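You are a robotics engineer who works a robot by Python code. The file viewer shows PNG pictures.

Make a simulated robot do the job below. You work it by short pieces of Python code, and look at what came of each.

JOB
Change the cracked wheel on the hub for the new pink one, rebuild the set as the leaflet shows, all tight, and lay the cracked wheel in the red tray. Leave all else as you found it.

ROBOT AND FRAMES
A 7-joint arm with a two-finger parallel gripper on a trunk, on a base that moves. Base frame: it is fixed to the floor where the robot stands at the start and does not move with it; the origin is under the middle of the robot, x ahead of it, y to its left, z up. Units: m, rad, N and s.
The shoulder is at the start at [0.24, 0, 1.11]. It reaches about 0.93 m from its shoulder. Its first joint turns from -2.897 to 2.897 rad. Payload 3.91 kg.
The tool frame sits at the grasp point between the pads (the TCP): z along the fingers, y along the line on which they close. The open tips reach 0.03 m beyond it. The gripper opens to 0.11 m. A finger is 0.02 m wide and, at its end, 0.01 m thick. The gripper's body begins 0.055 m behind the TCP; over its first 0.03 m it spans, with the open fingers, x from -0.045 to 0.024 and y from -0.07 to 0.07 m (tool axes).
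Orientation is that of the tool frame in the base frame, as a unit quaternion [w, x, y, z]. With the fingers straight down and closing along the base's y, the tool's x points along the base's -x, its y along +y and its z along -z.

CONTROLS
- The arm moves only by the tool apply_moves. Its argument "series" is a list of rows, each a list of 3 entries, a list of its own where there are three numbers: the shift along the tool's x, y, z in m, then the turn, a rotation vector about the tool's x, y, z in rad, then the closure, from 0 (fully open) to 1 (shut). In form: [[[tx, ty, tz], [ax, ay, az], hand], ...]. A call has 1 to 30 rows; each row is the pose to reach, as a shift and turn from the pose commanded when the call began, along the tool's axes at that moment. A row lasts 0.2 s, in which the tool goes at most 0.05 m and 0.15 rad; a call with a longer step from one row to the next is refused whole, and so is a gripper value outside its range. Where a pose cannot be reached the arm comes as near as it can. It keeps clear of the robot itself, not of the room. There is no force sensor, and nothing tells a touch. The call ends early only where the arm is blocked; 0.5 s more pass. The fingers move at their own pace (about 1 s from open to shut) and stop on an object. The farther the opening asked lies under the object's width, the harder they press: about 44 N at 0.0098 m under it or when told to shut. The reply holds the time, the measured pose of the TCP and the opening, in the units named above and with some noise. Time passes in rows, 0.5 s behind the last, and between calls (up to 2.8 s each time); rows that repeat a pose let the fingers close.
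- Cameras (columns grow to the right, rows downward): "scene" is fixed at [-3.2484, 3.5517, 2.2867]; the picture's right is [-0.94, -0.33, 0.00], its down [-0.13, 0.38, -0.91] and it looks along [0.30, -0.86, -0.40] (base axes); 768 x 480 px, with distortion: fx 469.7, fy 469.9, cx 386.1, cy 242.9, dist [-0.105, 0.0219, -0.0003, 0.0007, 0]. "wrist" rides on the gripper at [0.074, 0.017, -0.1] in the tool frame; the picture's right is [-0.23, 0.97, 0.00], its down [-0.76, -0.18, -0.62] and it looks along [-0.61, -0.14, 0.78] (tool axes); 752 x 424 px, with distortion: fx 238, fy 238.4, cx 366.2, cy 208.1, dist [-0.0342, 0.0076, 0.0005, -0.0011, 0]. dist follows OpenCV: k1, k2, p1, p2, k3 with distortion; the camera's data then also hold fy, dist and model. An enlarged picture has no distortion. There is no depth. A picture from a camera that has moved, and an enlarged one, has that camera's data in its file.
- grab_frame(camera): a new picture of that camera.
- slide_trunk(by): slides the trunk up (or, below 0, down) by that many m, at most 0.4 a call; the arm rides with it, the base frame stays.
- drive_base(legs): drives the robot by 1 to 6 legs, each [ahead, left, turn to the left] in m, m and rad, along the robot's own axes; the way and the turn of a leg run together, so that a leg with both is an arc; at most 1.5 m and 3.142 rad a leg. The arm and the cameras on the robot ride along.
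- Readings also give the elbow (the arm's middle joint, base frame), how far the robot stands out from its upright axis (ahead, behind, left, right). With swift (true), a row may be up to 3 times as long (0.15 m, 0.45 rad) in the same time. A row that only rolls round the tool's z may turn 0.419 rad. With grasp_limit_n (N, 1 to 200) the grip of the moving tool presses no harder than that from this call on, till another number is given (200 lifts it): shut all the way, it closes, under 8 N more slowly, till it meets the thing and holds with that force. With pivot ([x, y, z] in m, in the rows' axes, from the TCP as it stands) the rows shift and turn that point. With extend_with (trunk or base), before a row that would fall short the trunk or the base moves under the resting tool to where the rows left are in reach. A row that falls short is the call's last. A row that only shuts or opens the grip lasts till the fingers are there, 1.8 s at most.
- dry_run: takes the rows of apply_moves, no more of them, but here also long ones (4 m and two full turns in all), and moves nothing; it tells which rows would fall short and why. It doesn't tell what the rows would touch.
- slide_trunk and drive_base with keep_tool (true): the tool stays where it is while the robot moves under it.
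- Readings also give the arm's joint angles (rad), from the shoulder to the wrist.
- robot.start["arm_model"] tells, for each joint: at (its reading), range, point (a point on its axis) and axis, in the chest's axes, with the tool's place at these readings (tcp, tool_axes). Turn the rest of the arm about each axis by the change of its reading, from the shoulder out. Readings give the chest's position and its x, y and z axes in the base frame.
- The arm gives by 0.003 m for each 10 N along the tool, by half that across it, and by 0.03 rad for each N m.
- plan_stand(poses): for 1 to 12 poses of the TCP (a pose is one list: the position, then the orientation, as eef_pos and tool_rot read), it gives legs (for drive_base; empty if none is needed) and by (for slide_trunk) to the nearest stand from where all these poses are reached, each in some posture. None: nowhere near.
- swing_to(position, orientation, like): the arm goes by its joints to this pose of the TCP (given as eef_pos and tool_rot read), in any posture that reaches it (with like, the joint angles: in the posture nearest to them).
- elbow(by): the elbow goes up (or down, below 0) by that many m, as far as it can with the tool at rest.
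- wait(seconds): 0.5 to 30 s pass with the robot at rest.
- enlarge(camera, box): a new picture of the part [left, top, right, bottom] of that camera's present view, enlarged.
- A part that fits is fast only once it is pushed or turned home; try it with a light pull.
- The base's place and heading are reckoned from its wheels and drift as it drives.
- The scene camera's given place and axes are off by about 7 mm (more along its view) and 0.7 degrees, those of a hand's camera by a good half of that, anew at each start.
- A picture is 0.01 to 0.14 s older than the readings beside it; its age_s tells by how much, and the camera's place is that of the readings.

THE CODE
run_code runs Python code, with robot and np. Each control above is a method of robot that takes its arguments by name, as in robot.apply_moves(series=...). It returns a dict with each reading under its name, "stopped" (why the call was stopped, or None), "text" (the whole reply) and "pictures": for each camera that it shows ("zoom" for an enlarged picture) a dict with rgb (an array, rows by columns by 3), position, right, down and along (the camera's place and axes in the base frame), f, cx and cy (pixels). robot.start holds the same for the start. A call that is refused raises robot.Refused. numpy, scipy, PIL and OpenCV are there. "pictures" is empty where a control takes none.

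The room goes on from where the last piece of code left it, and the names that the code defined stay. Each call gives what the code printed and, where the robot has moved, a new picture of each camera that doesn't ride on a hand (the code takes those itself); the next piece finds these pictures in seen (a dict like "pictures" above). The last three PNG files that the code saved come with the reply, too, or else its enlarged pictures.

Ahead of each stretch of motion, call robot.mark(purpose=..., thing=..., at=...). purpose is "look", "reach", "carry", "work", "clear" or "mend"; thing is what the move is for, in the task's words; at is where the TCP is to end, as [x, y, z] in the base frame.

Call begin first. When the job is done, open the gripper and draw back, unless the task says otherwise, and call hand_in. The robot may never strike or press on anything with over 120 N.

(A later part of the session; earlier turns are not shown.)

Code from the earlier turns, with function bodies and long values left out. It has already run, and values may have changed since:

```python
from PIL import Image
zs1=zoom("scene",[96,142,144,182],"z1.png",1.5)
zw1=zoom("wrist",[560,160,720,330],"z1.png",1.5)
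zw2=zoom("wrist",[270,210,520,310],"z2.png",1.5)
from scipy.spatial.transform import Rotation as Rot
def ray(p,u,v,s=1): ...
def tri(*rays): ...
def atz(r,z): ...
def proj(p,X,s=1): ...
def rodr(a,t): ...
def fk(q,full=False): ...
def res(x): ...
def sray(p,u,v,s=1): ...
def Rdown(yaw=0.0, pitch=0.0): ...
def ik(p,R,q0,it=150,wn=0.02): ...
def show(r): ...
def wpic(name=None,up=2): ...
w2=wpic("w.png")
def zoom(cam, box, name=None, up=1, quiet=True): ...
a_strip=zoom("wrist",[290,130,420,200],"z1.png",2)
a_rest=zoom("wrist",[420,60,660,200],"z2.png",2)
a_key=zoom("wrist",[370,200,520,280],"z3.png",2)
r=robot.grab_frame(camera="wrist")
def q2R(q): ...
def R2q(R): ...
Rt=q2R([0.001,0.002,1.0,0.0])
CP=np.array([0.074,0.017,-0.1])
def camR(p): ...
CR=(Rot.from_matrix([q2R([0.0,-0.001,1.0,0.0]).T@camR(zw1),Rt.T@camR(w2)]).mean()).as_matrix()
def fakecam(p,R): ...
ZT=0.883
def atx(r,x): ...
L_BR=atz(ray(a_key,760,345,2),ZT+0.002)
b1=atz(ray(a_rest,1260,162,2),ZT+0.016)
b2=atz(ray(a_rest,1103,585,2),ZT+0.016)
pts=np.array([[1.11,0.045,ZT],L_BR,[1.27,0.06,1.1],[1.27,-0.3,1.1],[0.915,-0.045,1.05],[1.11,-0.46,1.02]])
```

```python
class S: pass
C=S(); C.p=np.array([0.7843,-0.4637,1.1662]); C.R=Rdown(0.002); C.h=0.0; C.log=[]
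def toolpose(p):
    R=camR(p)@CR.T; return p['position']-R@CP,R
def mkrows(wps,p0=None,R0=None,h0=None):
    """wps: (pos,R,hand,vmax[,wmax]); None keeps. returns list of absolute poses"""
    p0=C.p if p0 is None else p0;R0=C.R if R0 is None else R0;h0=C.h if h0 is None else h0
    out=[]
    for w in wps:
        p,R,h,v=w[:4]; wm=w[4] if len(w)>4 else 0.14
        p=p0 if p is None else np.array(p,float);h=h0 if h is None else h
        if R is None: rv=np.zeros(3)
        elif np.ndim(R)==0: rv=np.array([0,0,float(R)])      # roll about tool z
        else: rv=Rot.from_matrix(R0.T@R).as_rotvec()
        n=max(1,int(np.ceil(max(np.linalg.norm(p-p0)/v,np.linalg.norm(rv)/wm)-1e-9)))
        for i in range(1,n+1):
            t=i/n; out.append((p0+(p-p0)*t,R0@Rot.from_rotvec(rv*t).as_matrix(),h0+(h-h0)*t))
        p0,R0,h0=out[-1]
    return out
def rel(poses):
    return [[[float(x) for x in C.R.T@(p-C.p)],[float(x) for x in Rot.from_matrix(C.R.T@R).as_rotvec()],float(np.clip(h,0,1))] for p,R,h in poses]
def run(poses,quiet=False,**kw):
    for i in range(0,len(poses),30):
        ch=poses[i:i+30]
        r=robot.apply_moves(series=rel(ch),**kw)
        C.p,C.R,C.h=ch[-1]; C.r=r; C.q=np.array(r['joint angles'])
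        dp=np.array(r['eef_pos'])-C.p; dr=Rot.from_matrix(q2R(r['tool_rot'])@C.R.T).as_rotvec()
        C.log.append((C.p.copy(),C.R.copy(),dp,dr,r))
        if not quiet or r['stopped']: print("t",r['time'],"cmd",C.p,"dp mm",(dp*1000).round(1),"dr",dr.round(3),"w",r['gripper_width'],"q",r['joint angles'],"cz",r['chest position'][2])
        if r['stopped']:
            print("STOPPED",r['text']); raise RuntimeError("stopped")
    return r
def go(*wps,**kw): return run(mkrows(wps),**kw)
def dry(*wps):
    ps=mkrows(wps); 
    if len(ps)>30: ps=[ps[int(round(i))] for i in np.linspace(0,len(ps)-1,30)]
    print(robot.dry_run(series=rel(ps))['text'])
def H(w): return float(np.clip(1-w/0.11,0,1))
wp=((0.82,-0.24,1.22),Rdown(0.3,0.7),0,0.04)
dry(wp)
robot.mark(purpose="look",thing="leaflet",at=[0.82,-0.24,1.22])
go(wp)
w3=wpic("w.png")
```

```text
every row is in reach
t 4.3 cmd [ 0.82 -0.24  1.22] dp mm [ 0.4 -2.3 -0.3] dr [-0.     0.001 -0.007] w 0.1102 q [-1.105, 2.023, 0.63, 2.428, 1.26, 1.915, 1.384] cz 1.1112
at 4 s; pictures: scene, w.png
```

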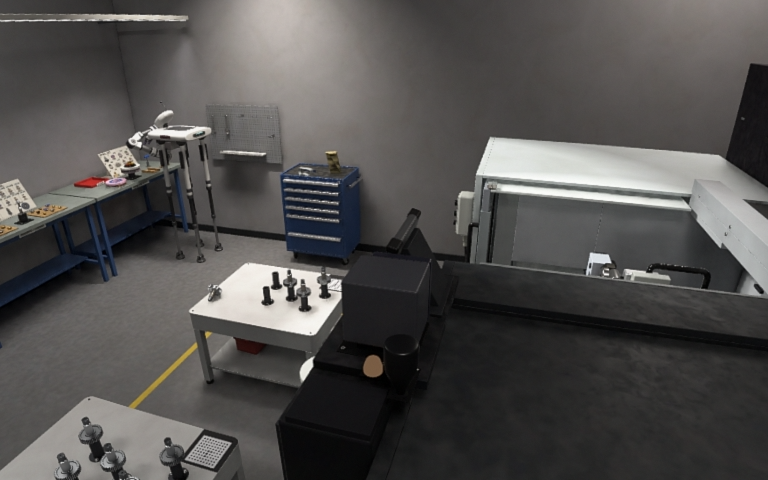

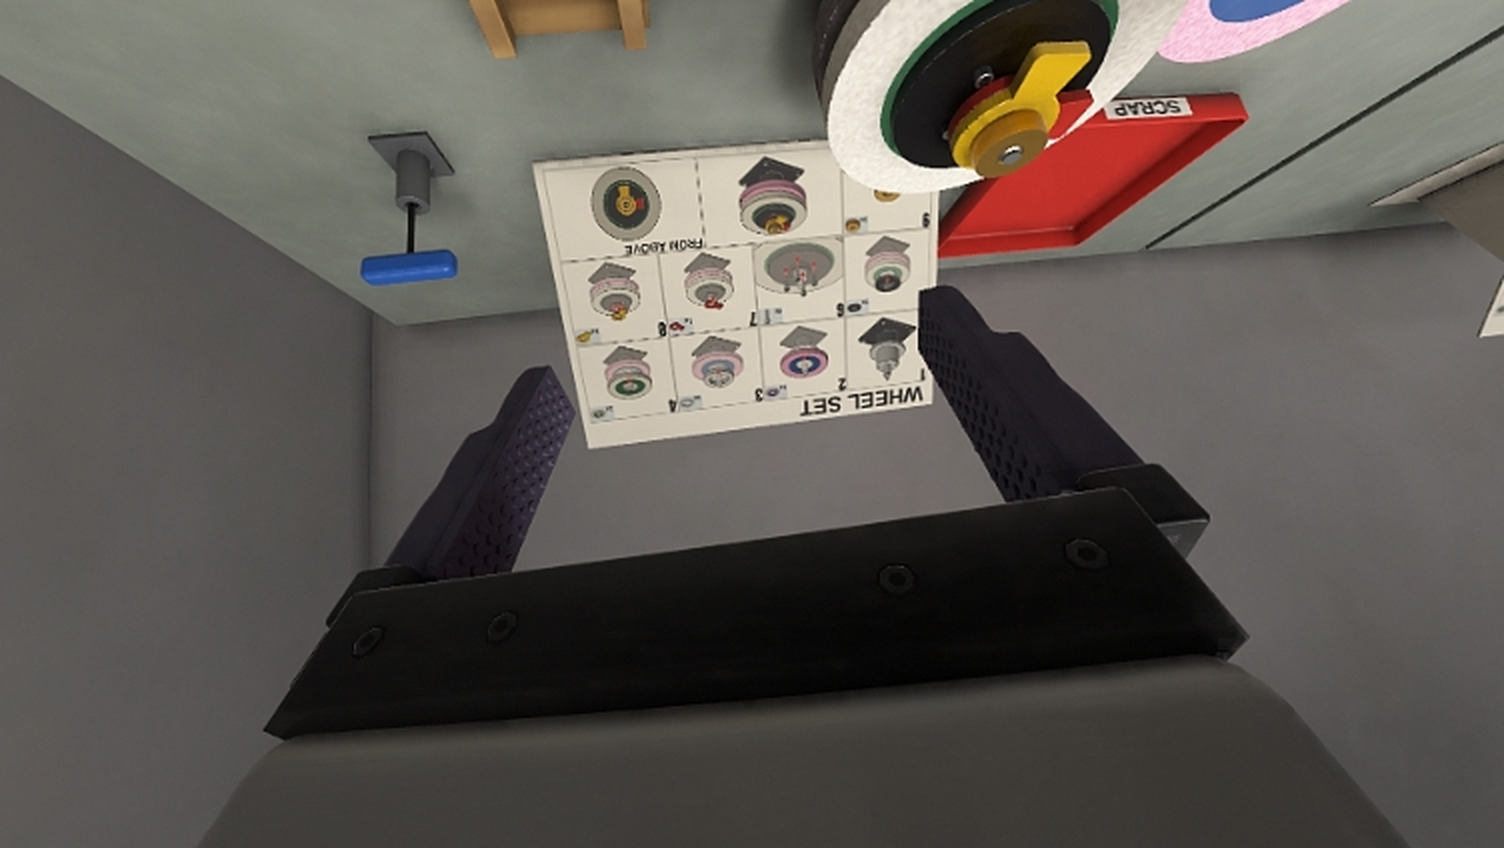

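```python
def zr(box,name,up=2):
    p=zoom("wrist",box)
    im=Image.fromarray(p["rgb"][::-1,::-1]);im=im.resize((int(im.width*up),int(im.height*up)),Image.LANCZOS);im.save(name);return p
l1=zr([360,140,485,212],"z1.png")
l2=zr([270,145,395,217],"z2.png")
l3=zr([265,72,430,165],"z3.png")
```

```text
at 4 s; pictures: z1.png, z2.png, z3.png
```

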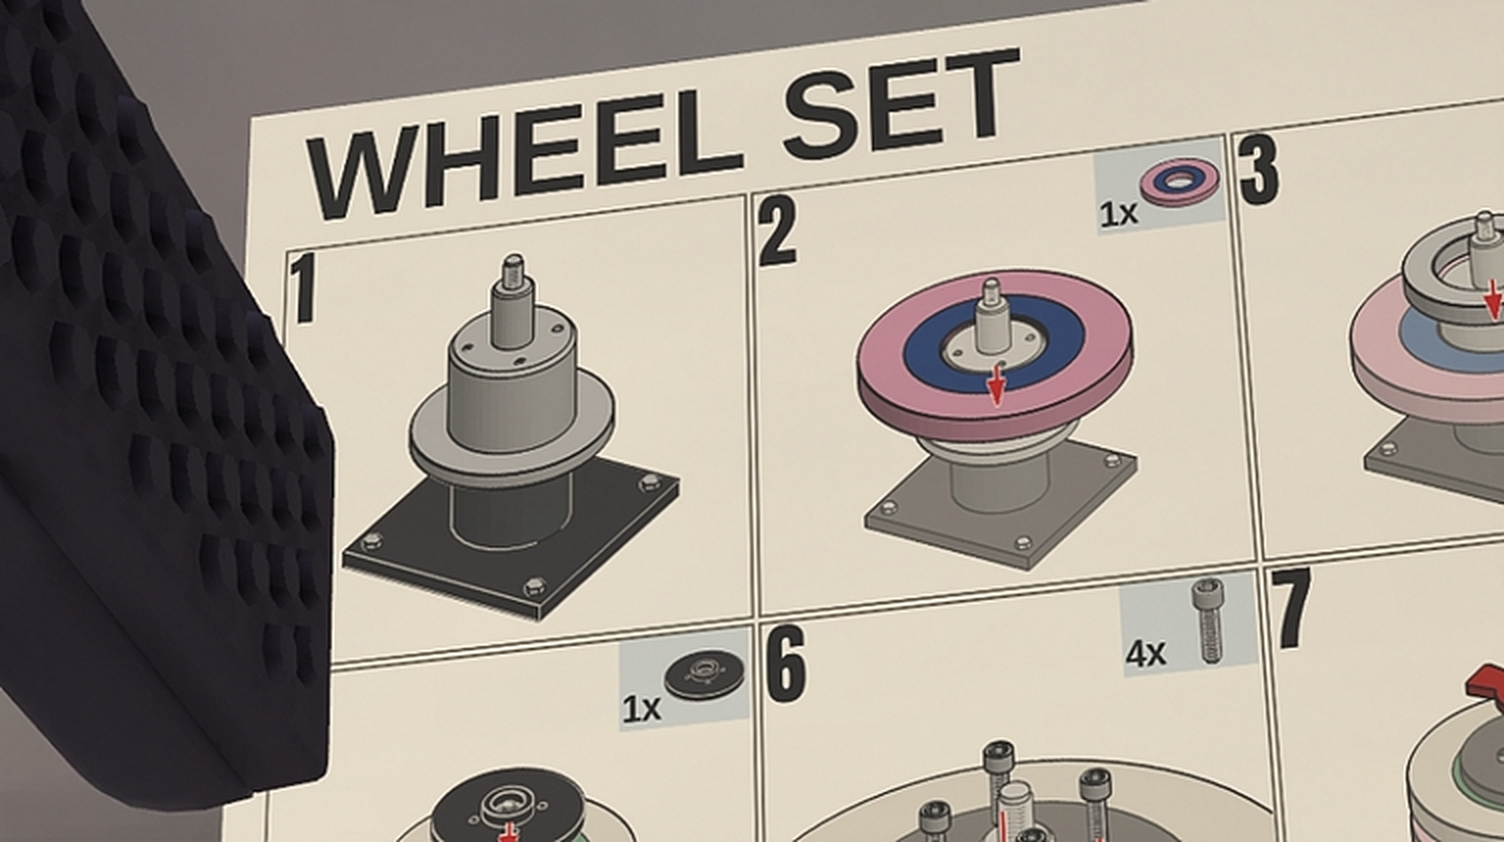

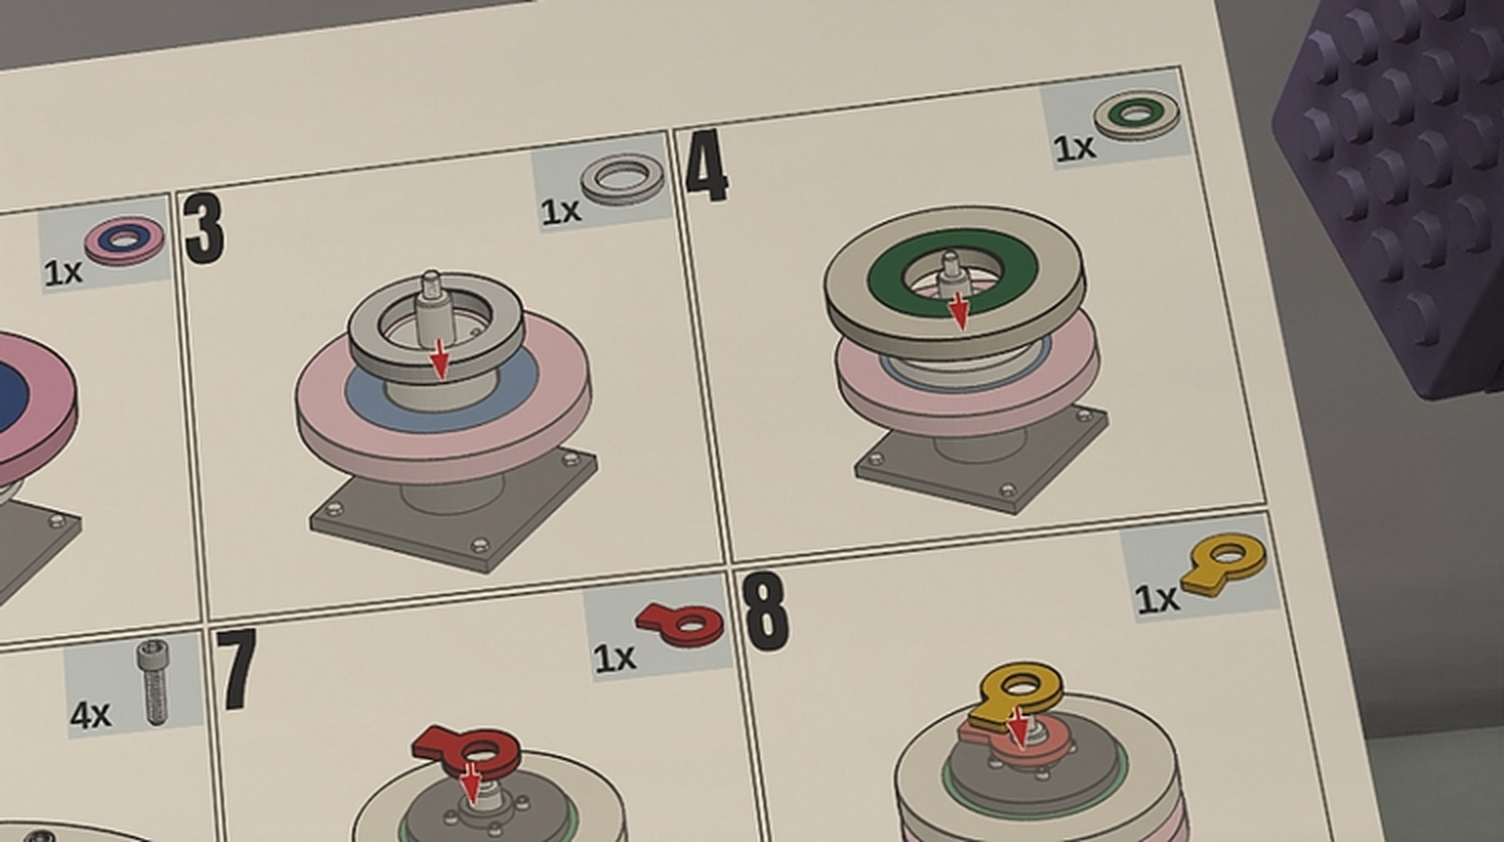

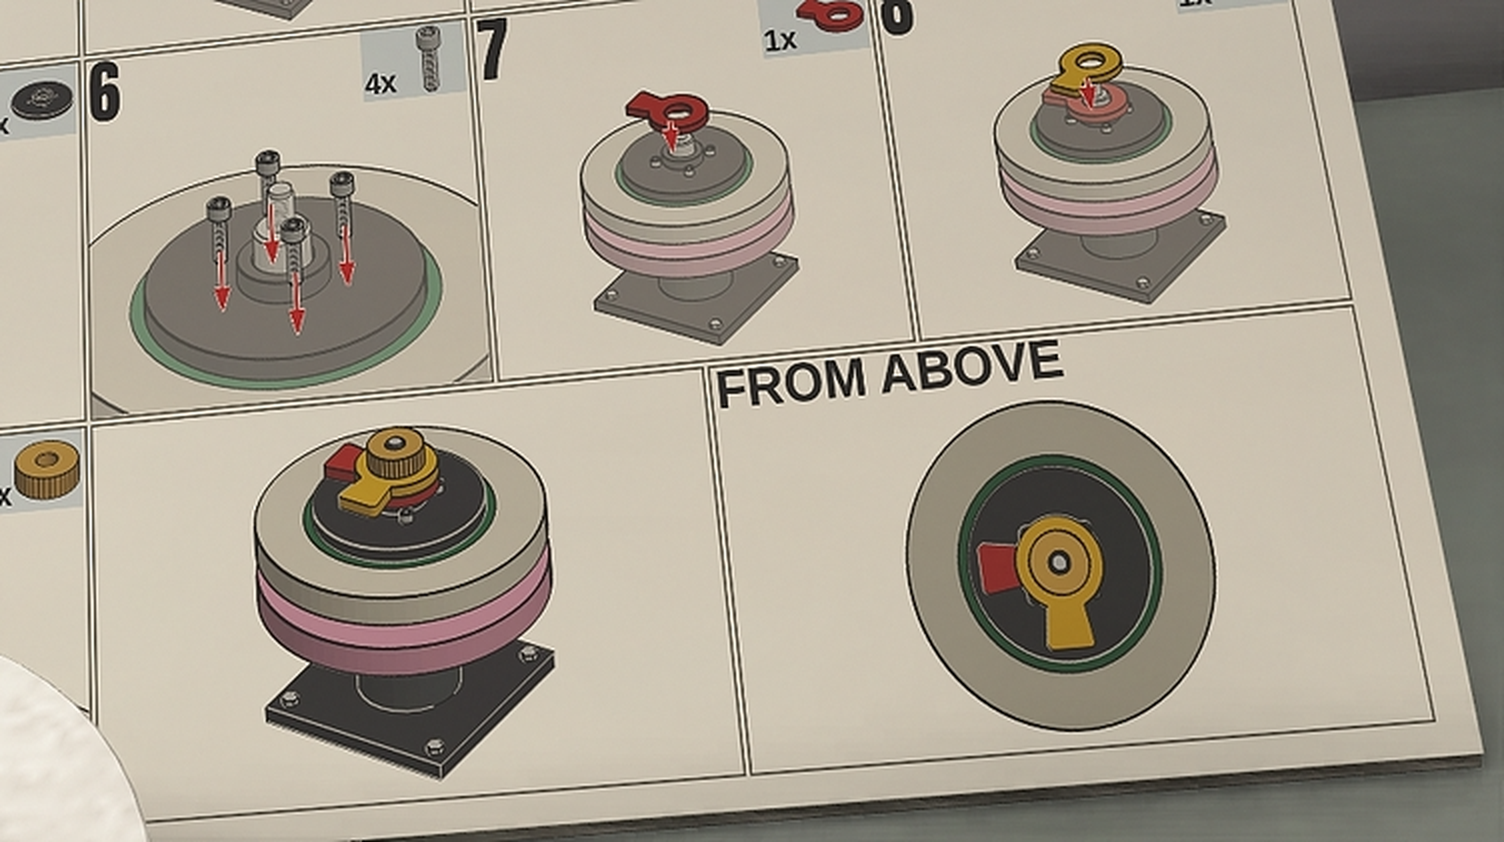

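```python
l4=zr([350,100,475,170],"z1.png")
b_hub=zoom("wrist",[435,0,600,100],"z2.png",2)
b_key=zoom("wrist",[140,58,290,150],"z3.png",2)
```

```text
at 4 s; pictures: z1.png, z2.png, z3.png
```

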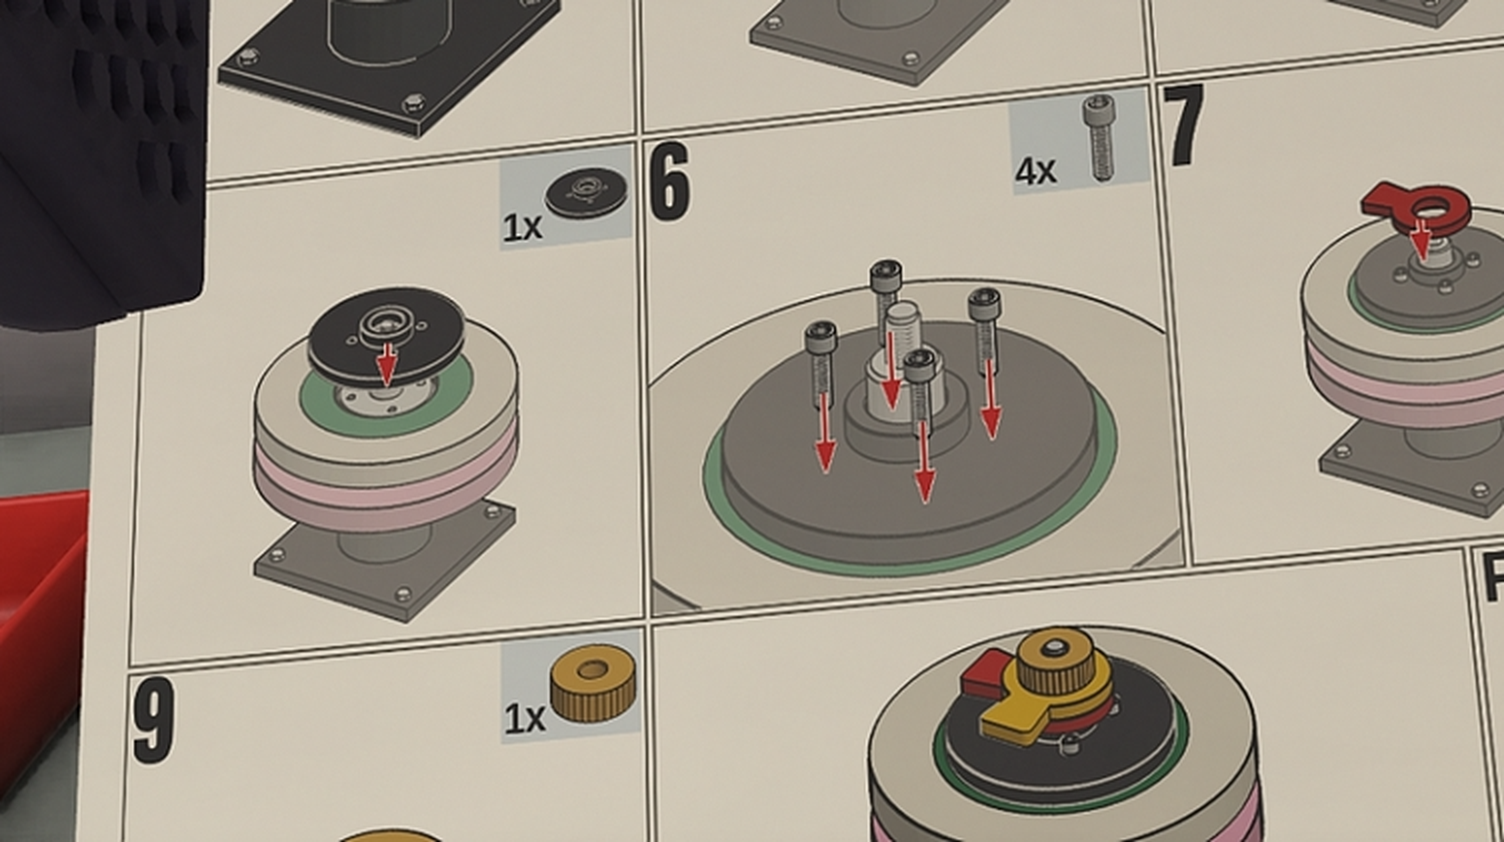

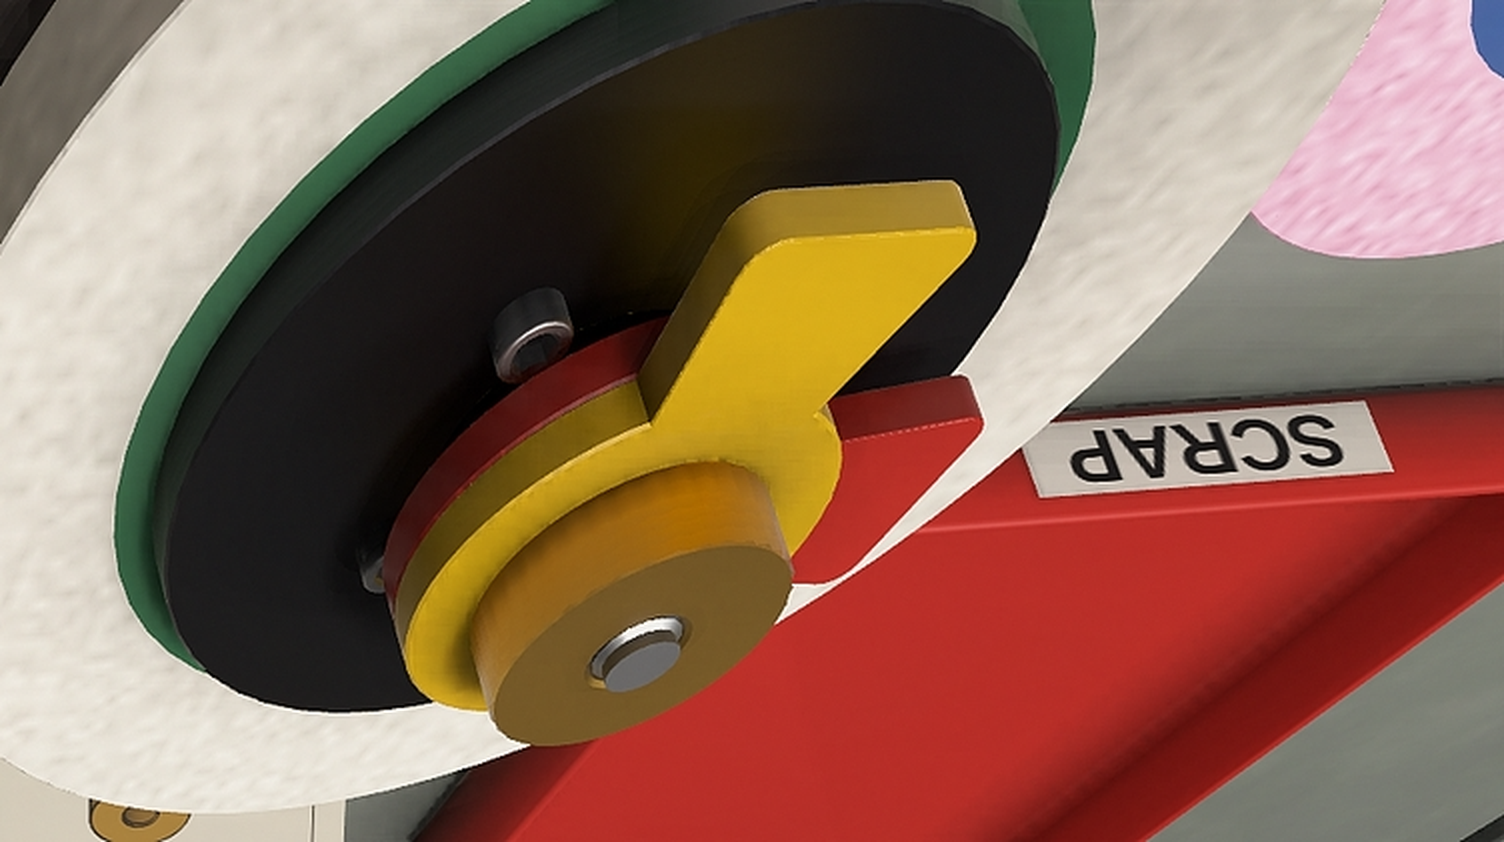

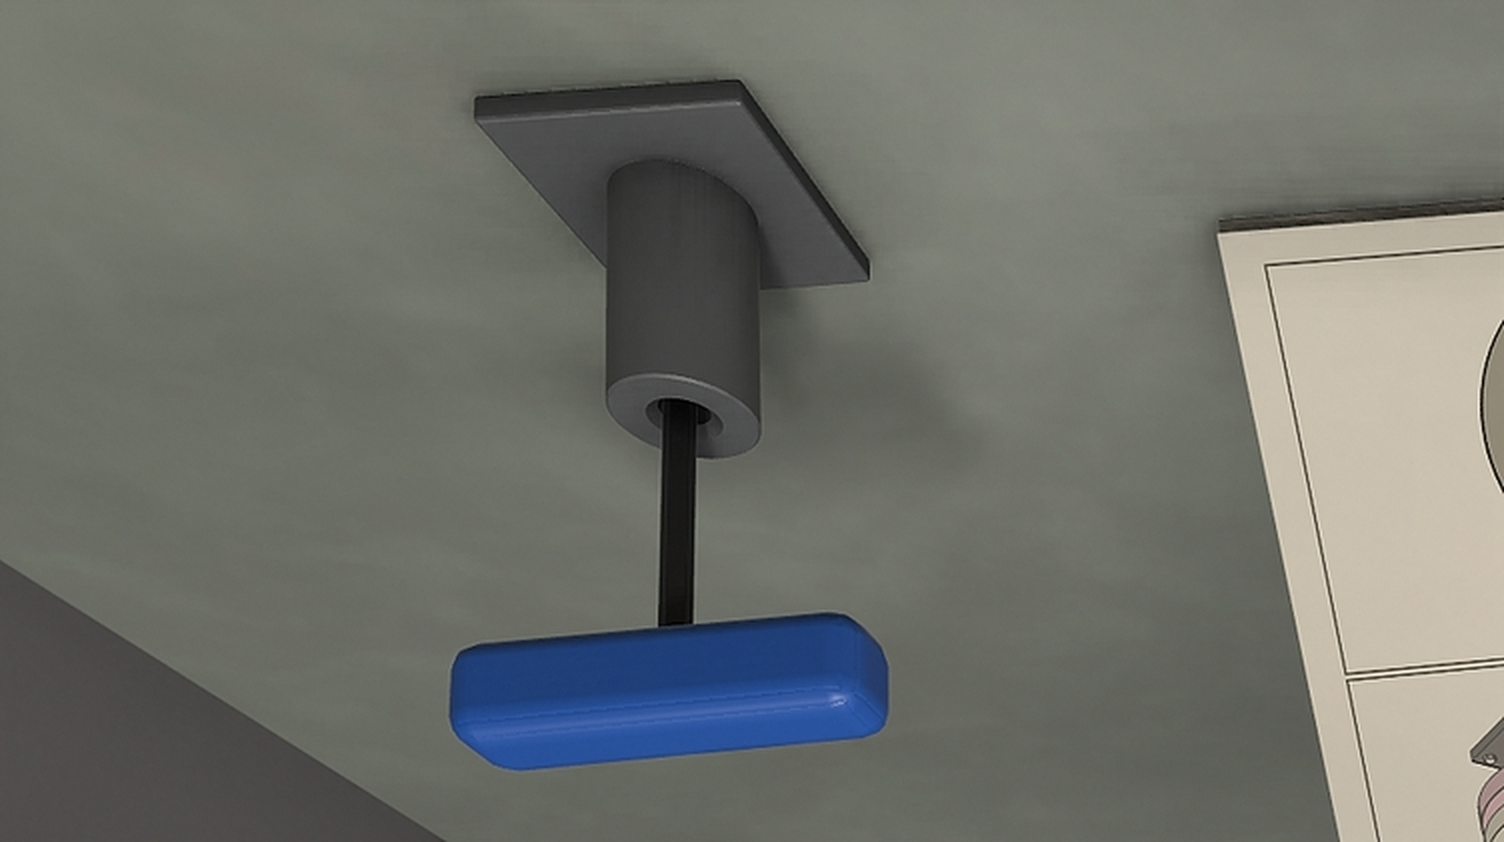

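```python
print("stud",tri(ray(b_hub,645,661,2),sray(zs1,749,356,1.5)))
print("key plate",tri(ray(b_key,741,99,2),ray(a_key,391,286,2)),tri(ray(b_key,476,120,2),ray(a_key,174,332,2)),tri(ray(b_key,869,279,2),ray(a_key,428,433,2)))
print("key tube top",tri(ray(b_key,684,416,2),ray(a_key,330,553,2)))
print("leaf BR",tri(ray(b_key,1218,234,2),ray(a_key,762,350,2)))
r=C.r
p,R=fk(np.array(r['joint angles']));print(p+r['chest position'],r['eef_pos'],toolpose(w3)[0],Rot.from_matrix(R@toolpose(w3)[1].T).as_rotvec())
print(r['text'])
```

```text
stud (array([ 0.9135, -0.0375,  1.0666]), [0.00014378014814400887, 0.00014378014814404454])
key plate (array([ 1.0759, -0.4369,  0.8845]), [0.002974766440858597, 0.002974766440858883]) (array([ 1.0778, -0.4862,  0.8856]), [0.0028503799222166105, 0.0028503799222165454]) (array([ 1.1247, -0.4342,  0.8849]), [0.0028156953950124164, 0.0028156953950128415])
key tube top (array([ 1.1005, -0.4602,  0.9364]), [0.002668992863318889, 0.0026689928633189517])
leaf BR (array([ 1.1154, -0.3573,  0.8847]), [0.0026889393452764142, 0.0026889393452764606])
[ 0.8209 -0.2396  1.2193] [0.8204, -0.2423, 1.2197] [ 0.8198 -0.2408  1.22  ] [ 0.0019 -0.0017  0.0022]
time: 4.3
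eef_pos: [0.8204, -0.2423, 1.2197]
tool_rot: [0.339, -0.137, 0.93, 0.05]
gripper_width: 0.1102
joint angles: [-1.105, 2.023, 0.63, 2.428, 1.26, 1.915, 1.384]
elbow: [0.7021, 0.0721, 1.295]
joints allow a turn about the tool's z of: [1.571, -0.698]
trunk travel left (down, up): [-0.625, 0.057]
robot x, y, heading: [0.3008, -0.1955, 0.003]
stands out: [0.565, 0.34, 0.34, 0.34]
chest position: [0.4403, -0.1948, 1.1112]
chest axes: [[1.0, -0.0036, 0.0001], [0.0036, 1.0, -0.0001], [-0.0001, 0.0001, 1.0]]
at 4 s; pictures: none, as the robot has not moved
```

```python
V={}  # stored views
def view(name,box=None,fn=None,up=2):
    p=zoom("wrist",box,fn,up) if box is not None else wpic(fn,up)
    p['q']=C.q.copy();p['cmd']=(C.p.copy(),C.R.copy());p['r']=C.r;p['stop']=len(C.log);V[name]=p;return p
for p in (b_hub,b_key,w3,l1,l2,l3,l4): p['q']=C.q.copy();p['cmd']=(C.p.copy(),C.R.copy());p['r']=C.r;p['stop']=1
wp=((0.9135,-0.0375,1.135),Rdown(-0.2,0),H(0.07),0.035)
dry(wp)
robot.mark(purpose="reach",thing="brass nut",at=[0.9135,-0.0375,1.135])
r=go(wp);print(r['text'])
view("n1",None,"w.png");view("n1z",[280,60,470,170],"z1.png");
```

```text
every row is in reach
t 6.1 cmd [ 0.9135 -0.0375  1.135 ] dp mm [ 2.4 -0.7 -0.6] dr [-0.004  0.002 -0.004] w 0.0699 q [-1.421, 1.84, 1.133, 1.929, 1.143, 1.864, 2.71] cz 1.1109
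time: 6.1
eef_pos: [0.9159, -0.0382, 1.1344]
tool_rot: [-0.001, 0.102, 0.995, -0.002]
gripper_width: 0.0699
joint angles: [-1.421, 1.84, 1.133, 1.929, 1.143, 1.864, 2.71]
elbow: [0.6244, 0.137, 1.2201]
joints allow a turn about the tool's z of: [0.349, -0.698]
trunk travel left (down, up): [-0.625, 0.057]
robot x, y, heading: [0.3007, -0.1955, 0.003]
stands out: [0.667, 0.34, 0.407, 0.34]
chest position: [0.4402, -0.1949, 1.1109]
chest axes: [[1.0, -0.0035, 0.0001], [0.0035, 1.0, 0.0001], [-0.0001, -0.0001, 1.0]]
at 6 s; pictures: scene, w.png, z1.png
```

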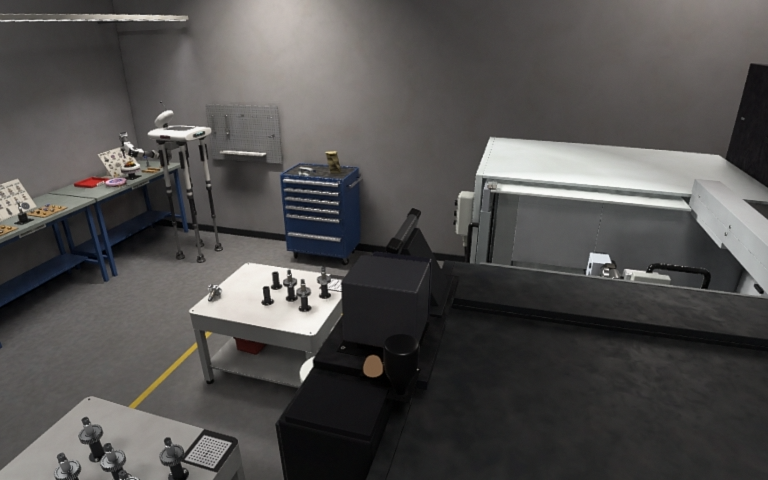

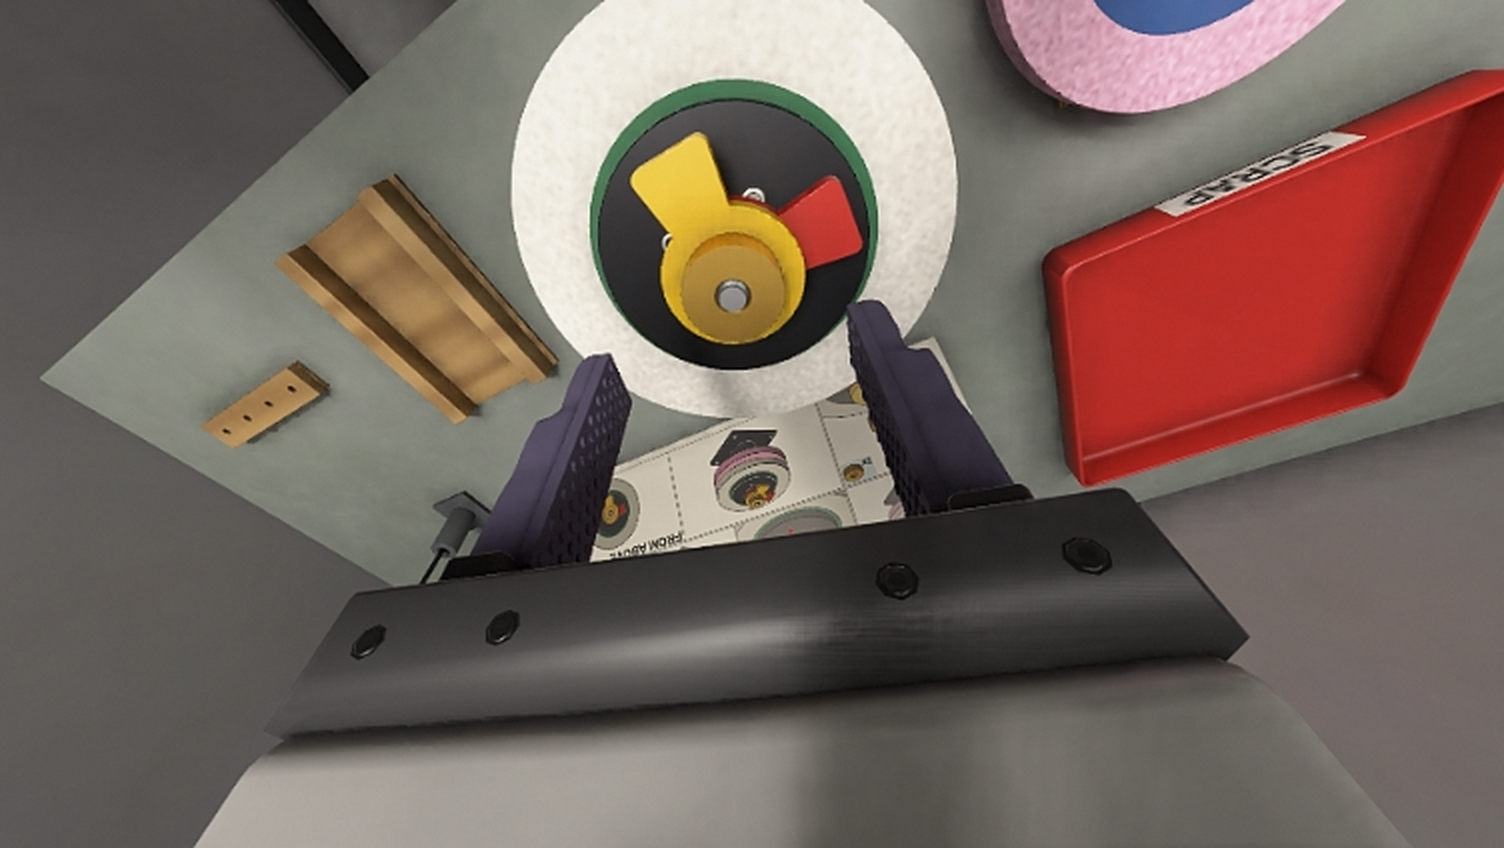

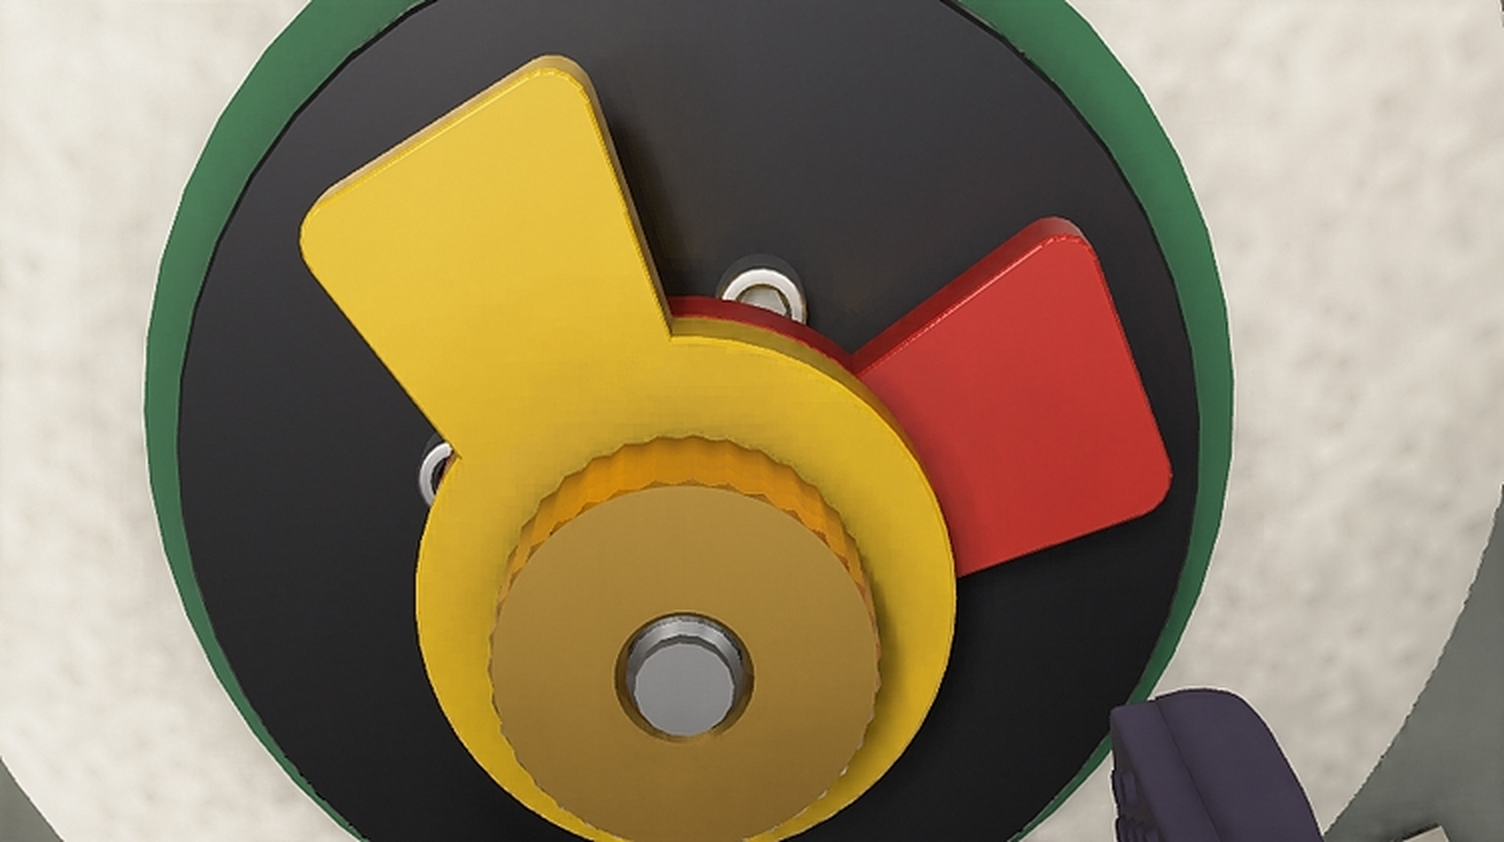

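```python
view("n1s",[90,160,200,235],"z1.png");view("n1r",[125,75,300,225],"z2.png");view("n1k",[190,220,360,300],"z3.png")
view("n1t",[510,20,752,255])
for a in [-1,-2,-3,-4,-5,-5.6]:
    print(a,robot.dry_run(series=[[[0,0,0.05],[0,0,0],0.3]]+[[[0,0,0.05],[0,0,a*k/6],0.3] for k in range(1,7)])['text'])
```

```text
-1 every row is in reach
-2 every row is in reach
-3 every row is in reach
-4 every row is in reach
-5 every row is in reach
-5.6 every row is in reach
at 6 s; pictures: scene, z1.png, z2.png, z3.png
```

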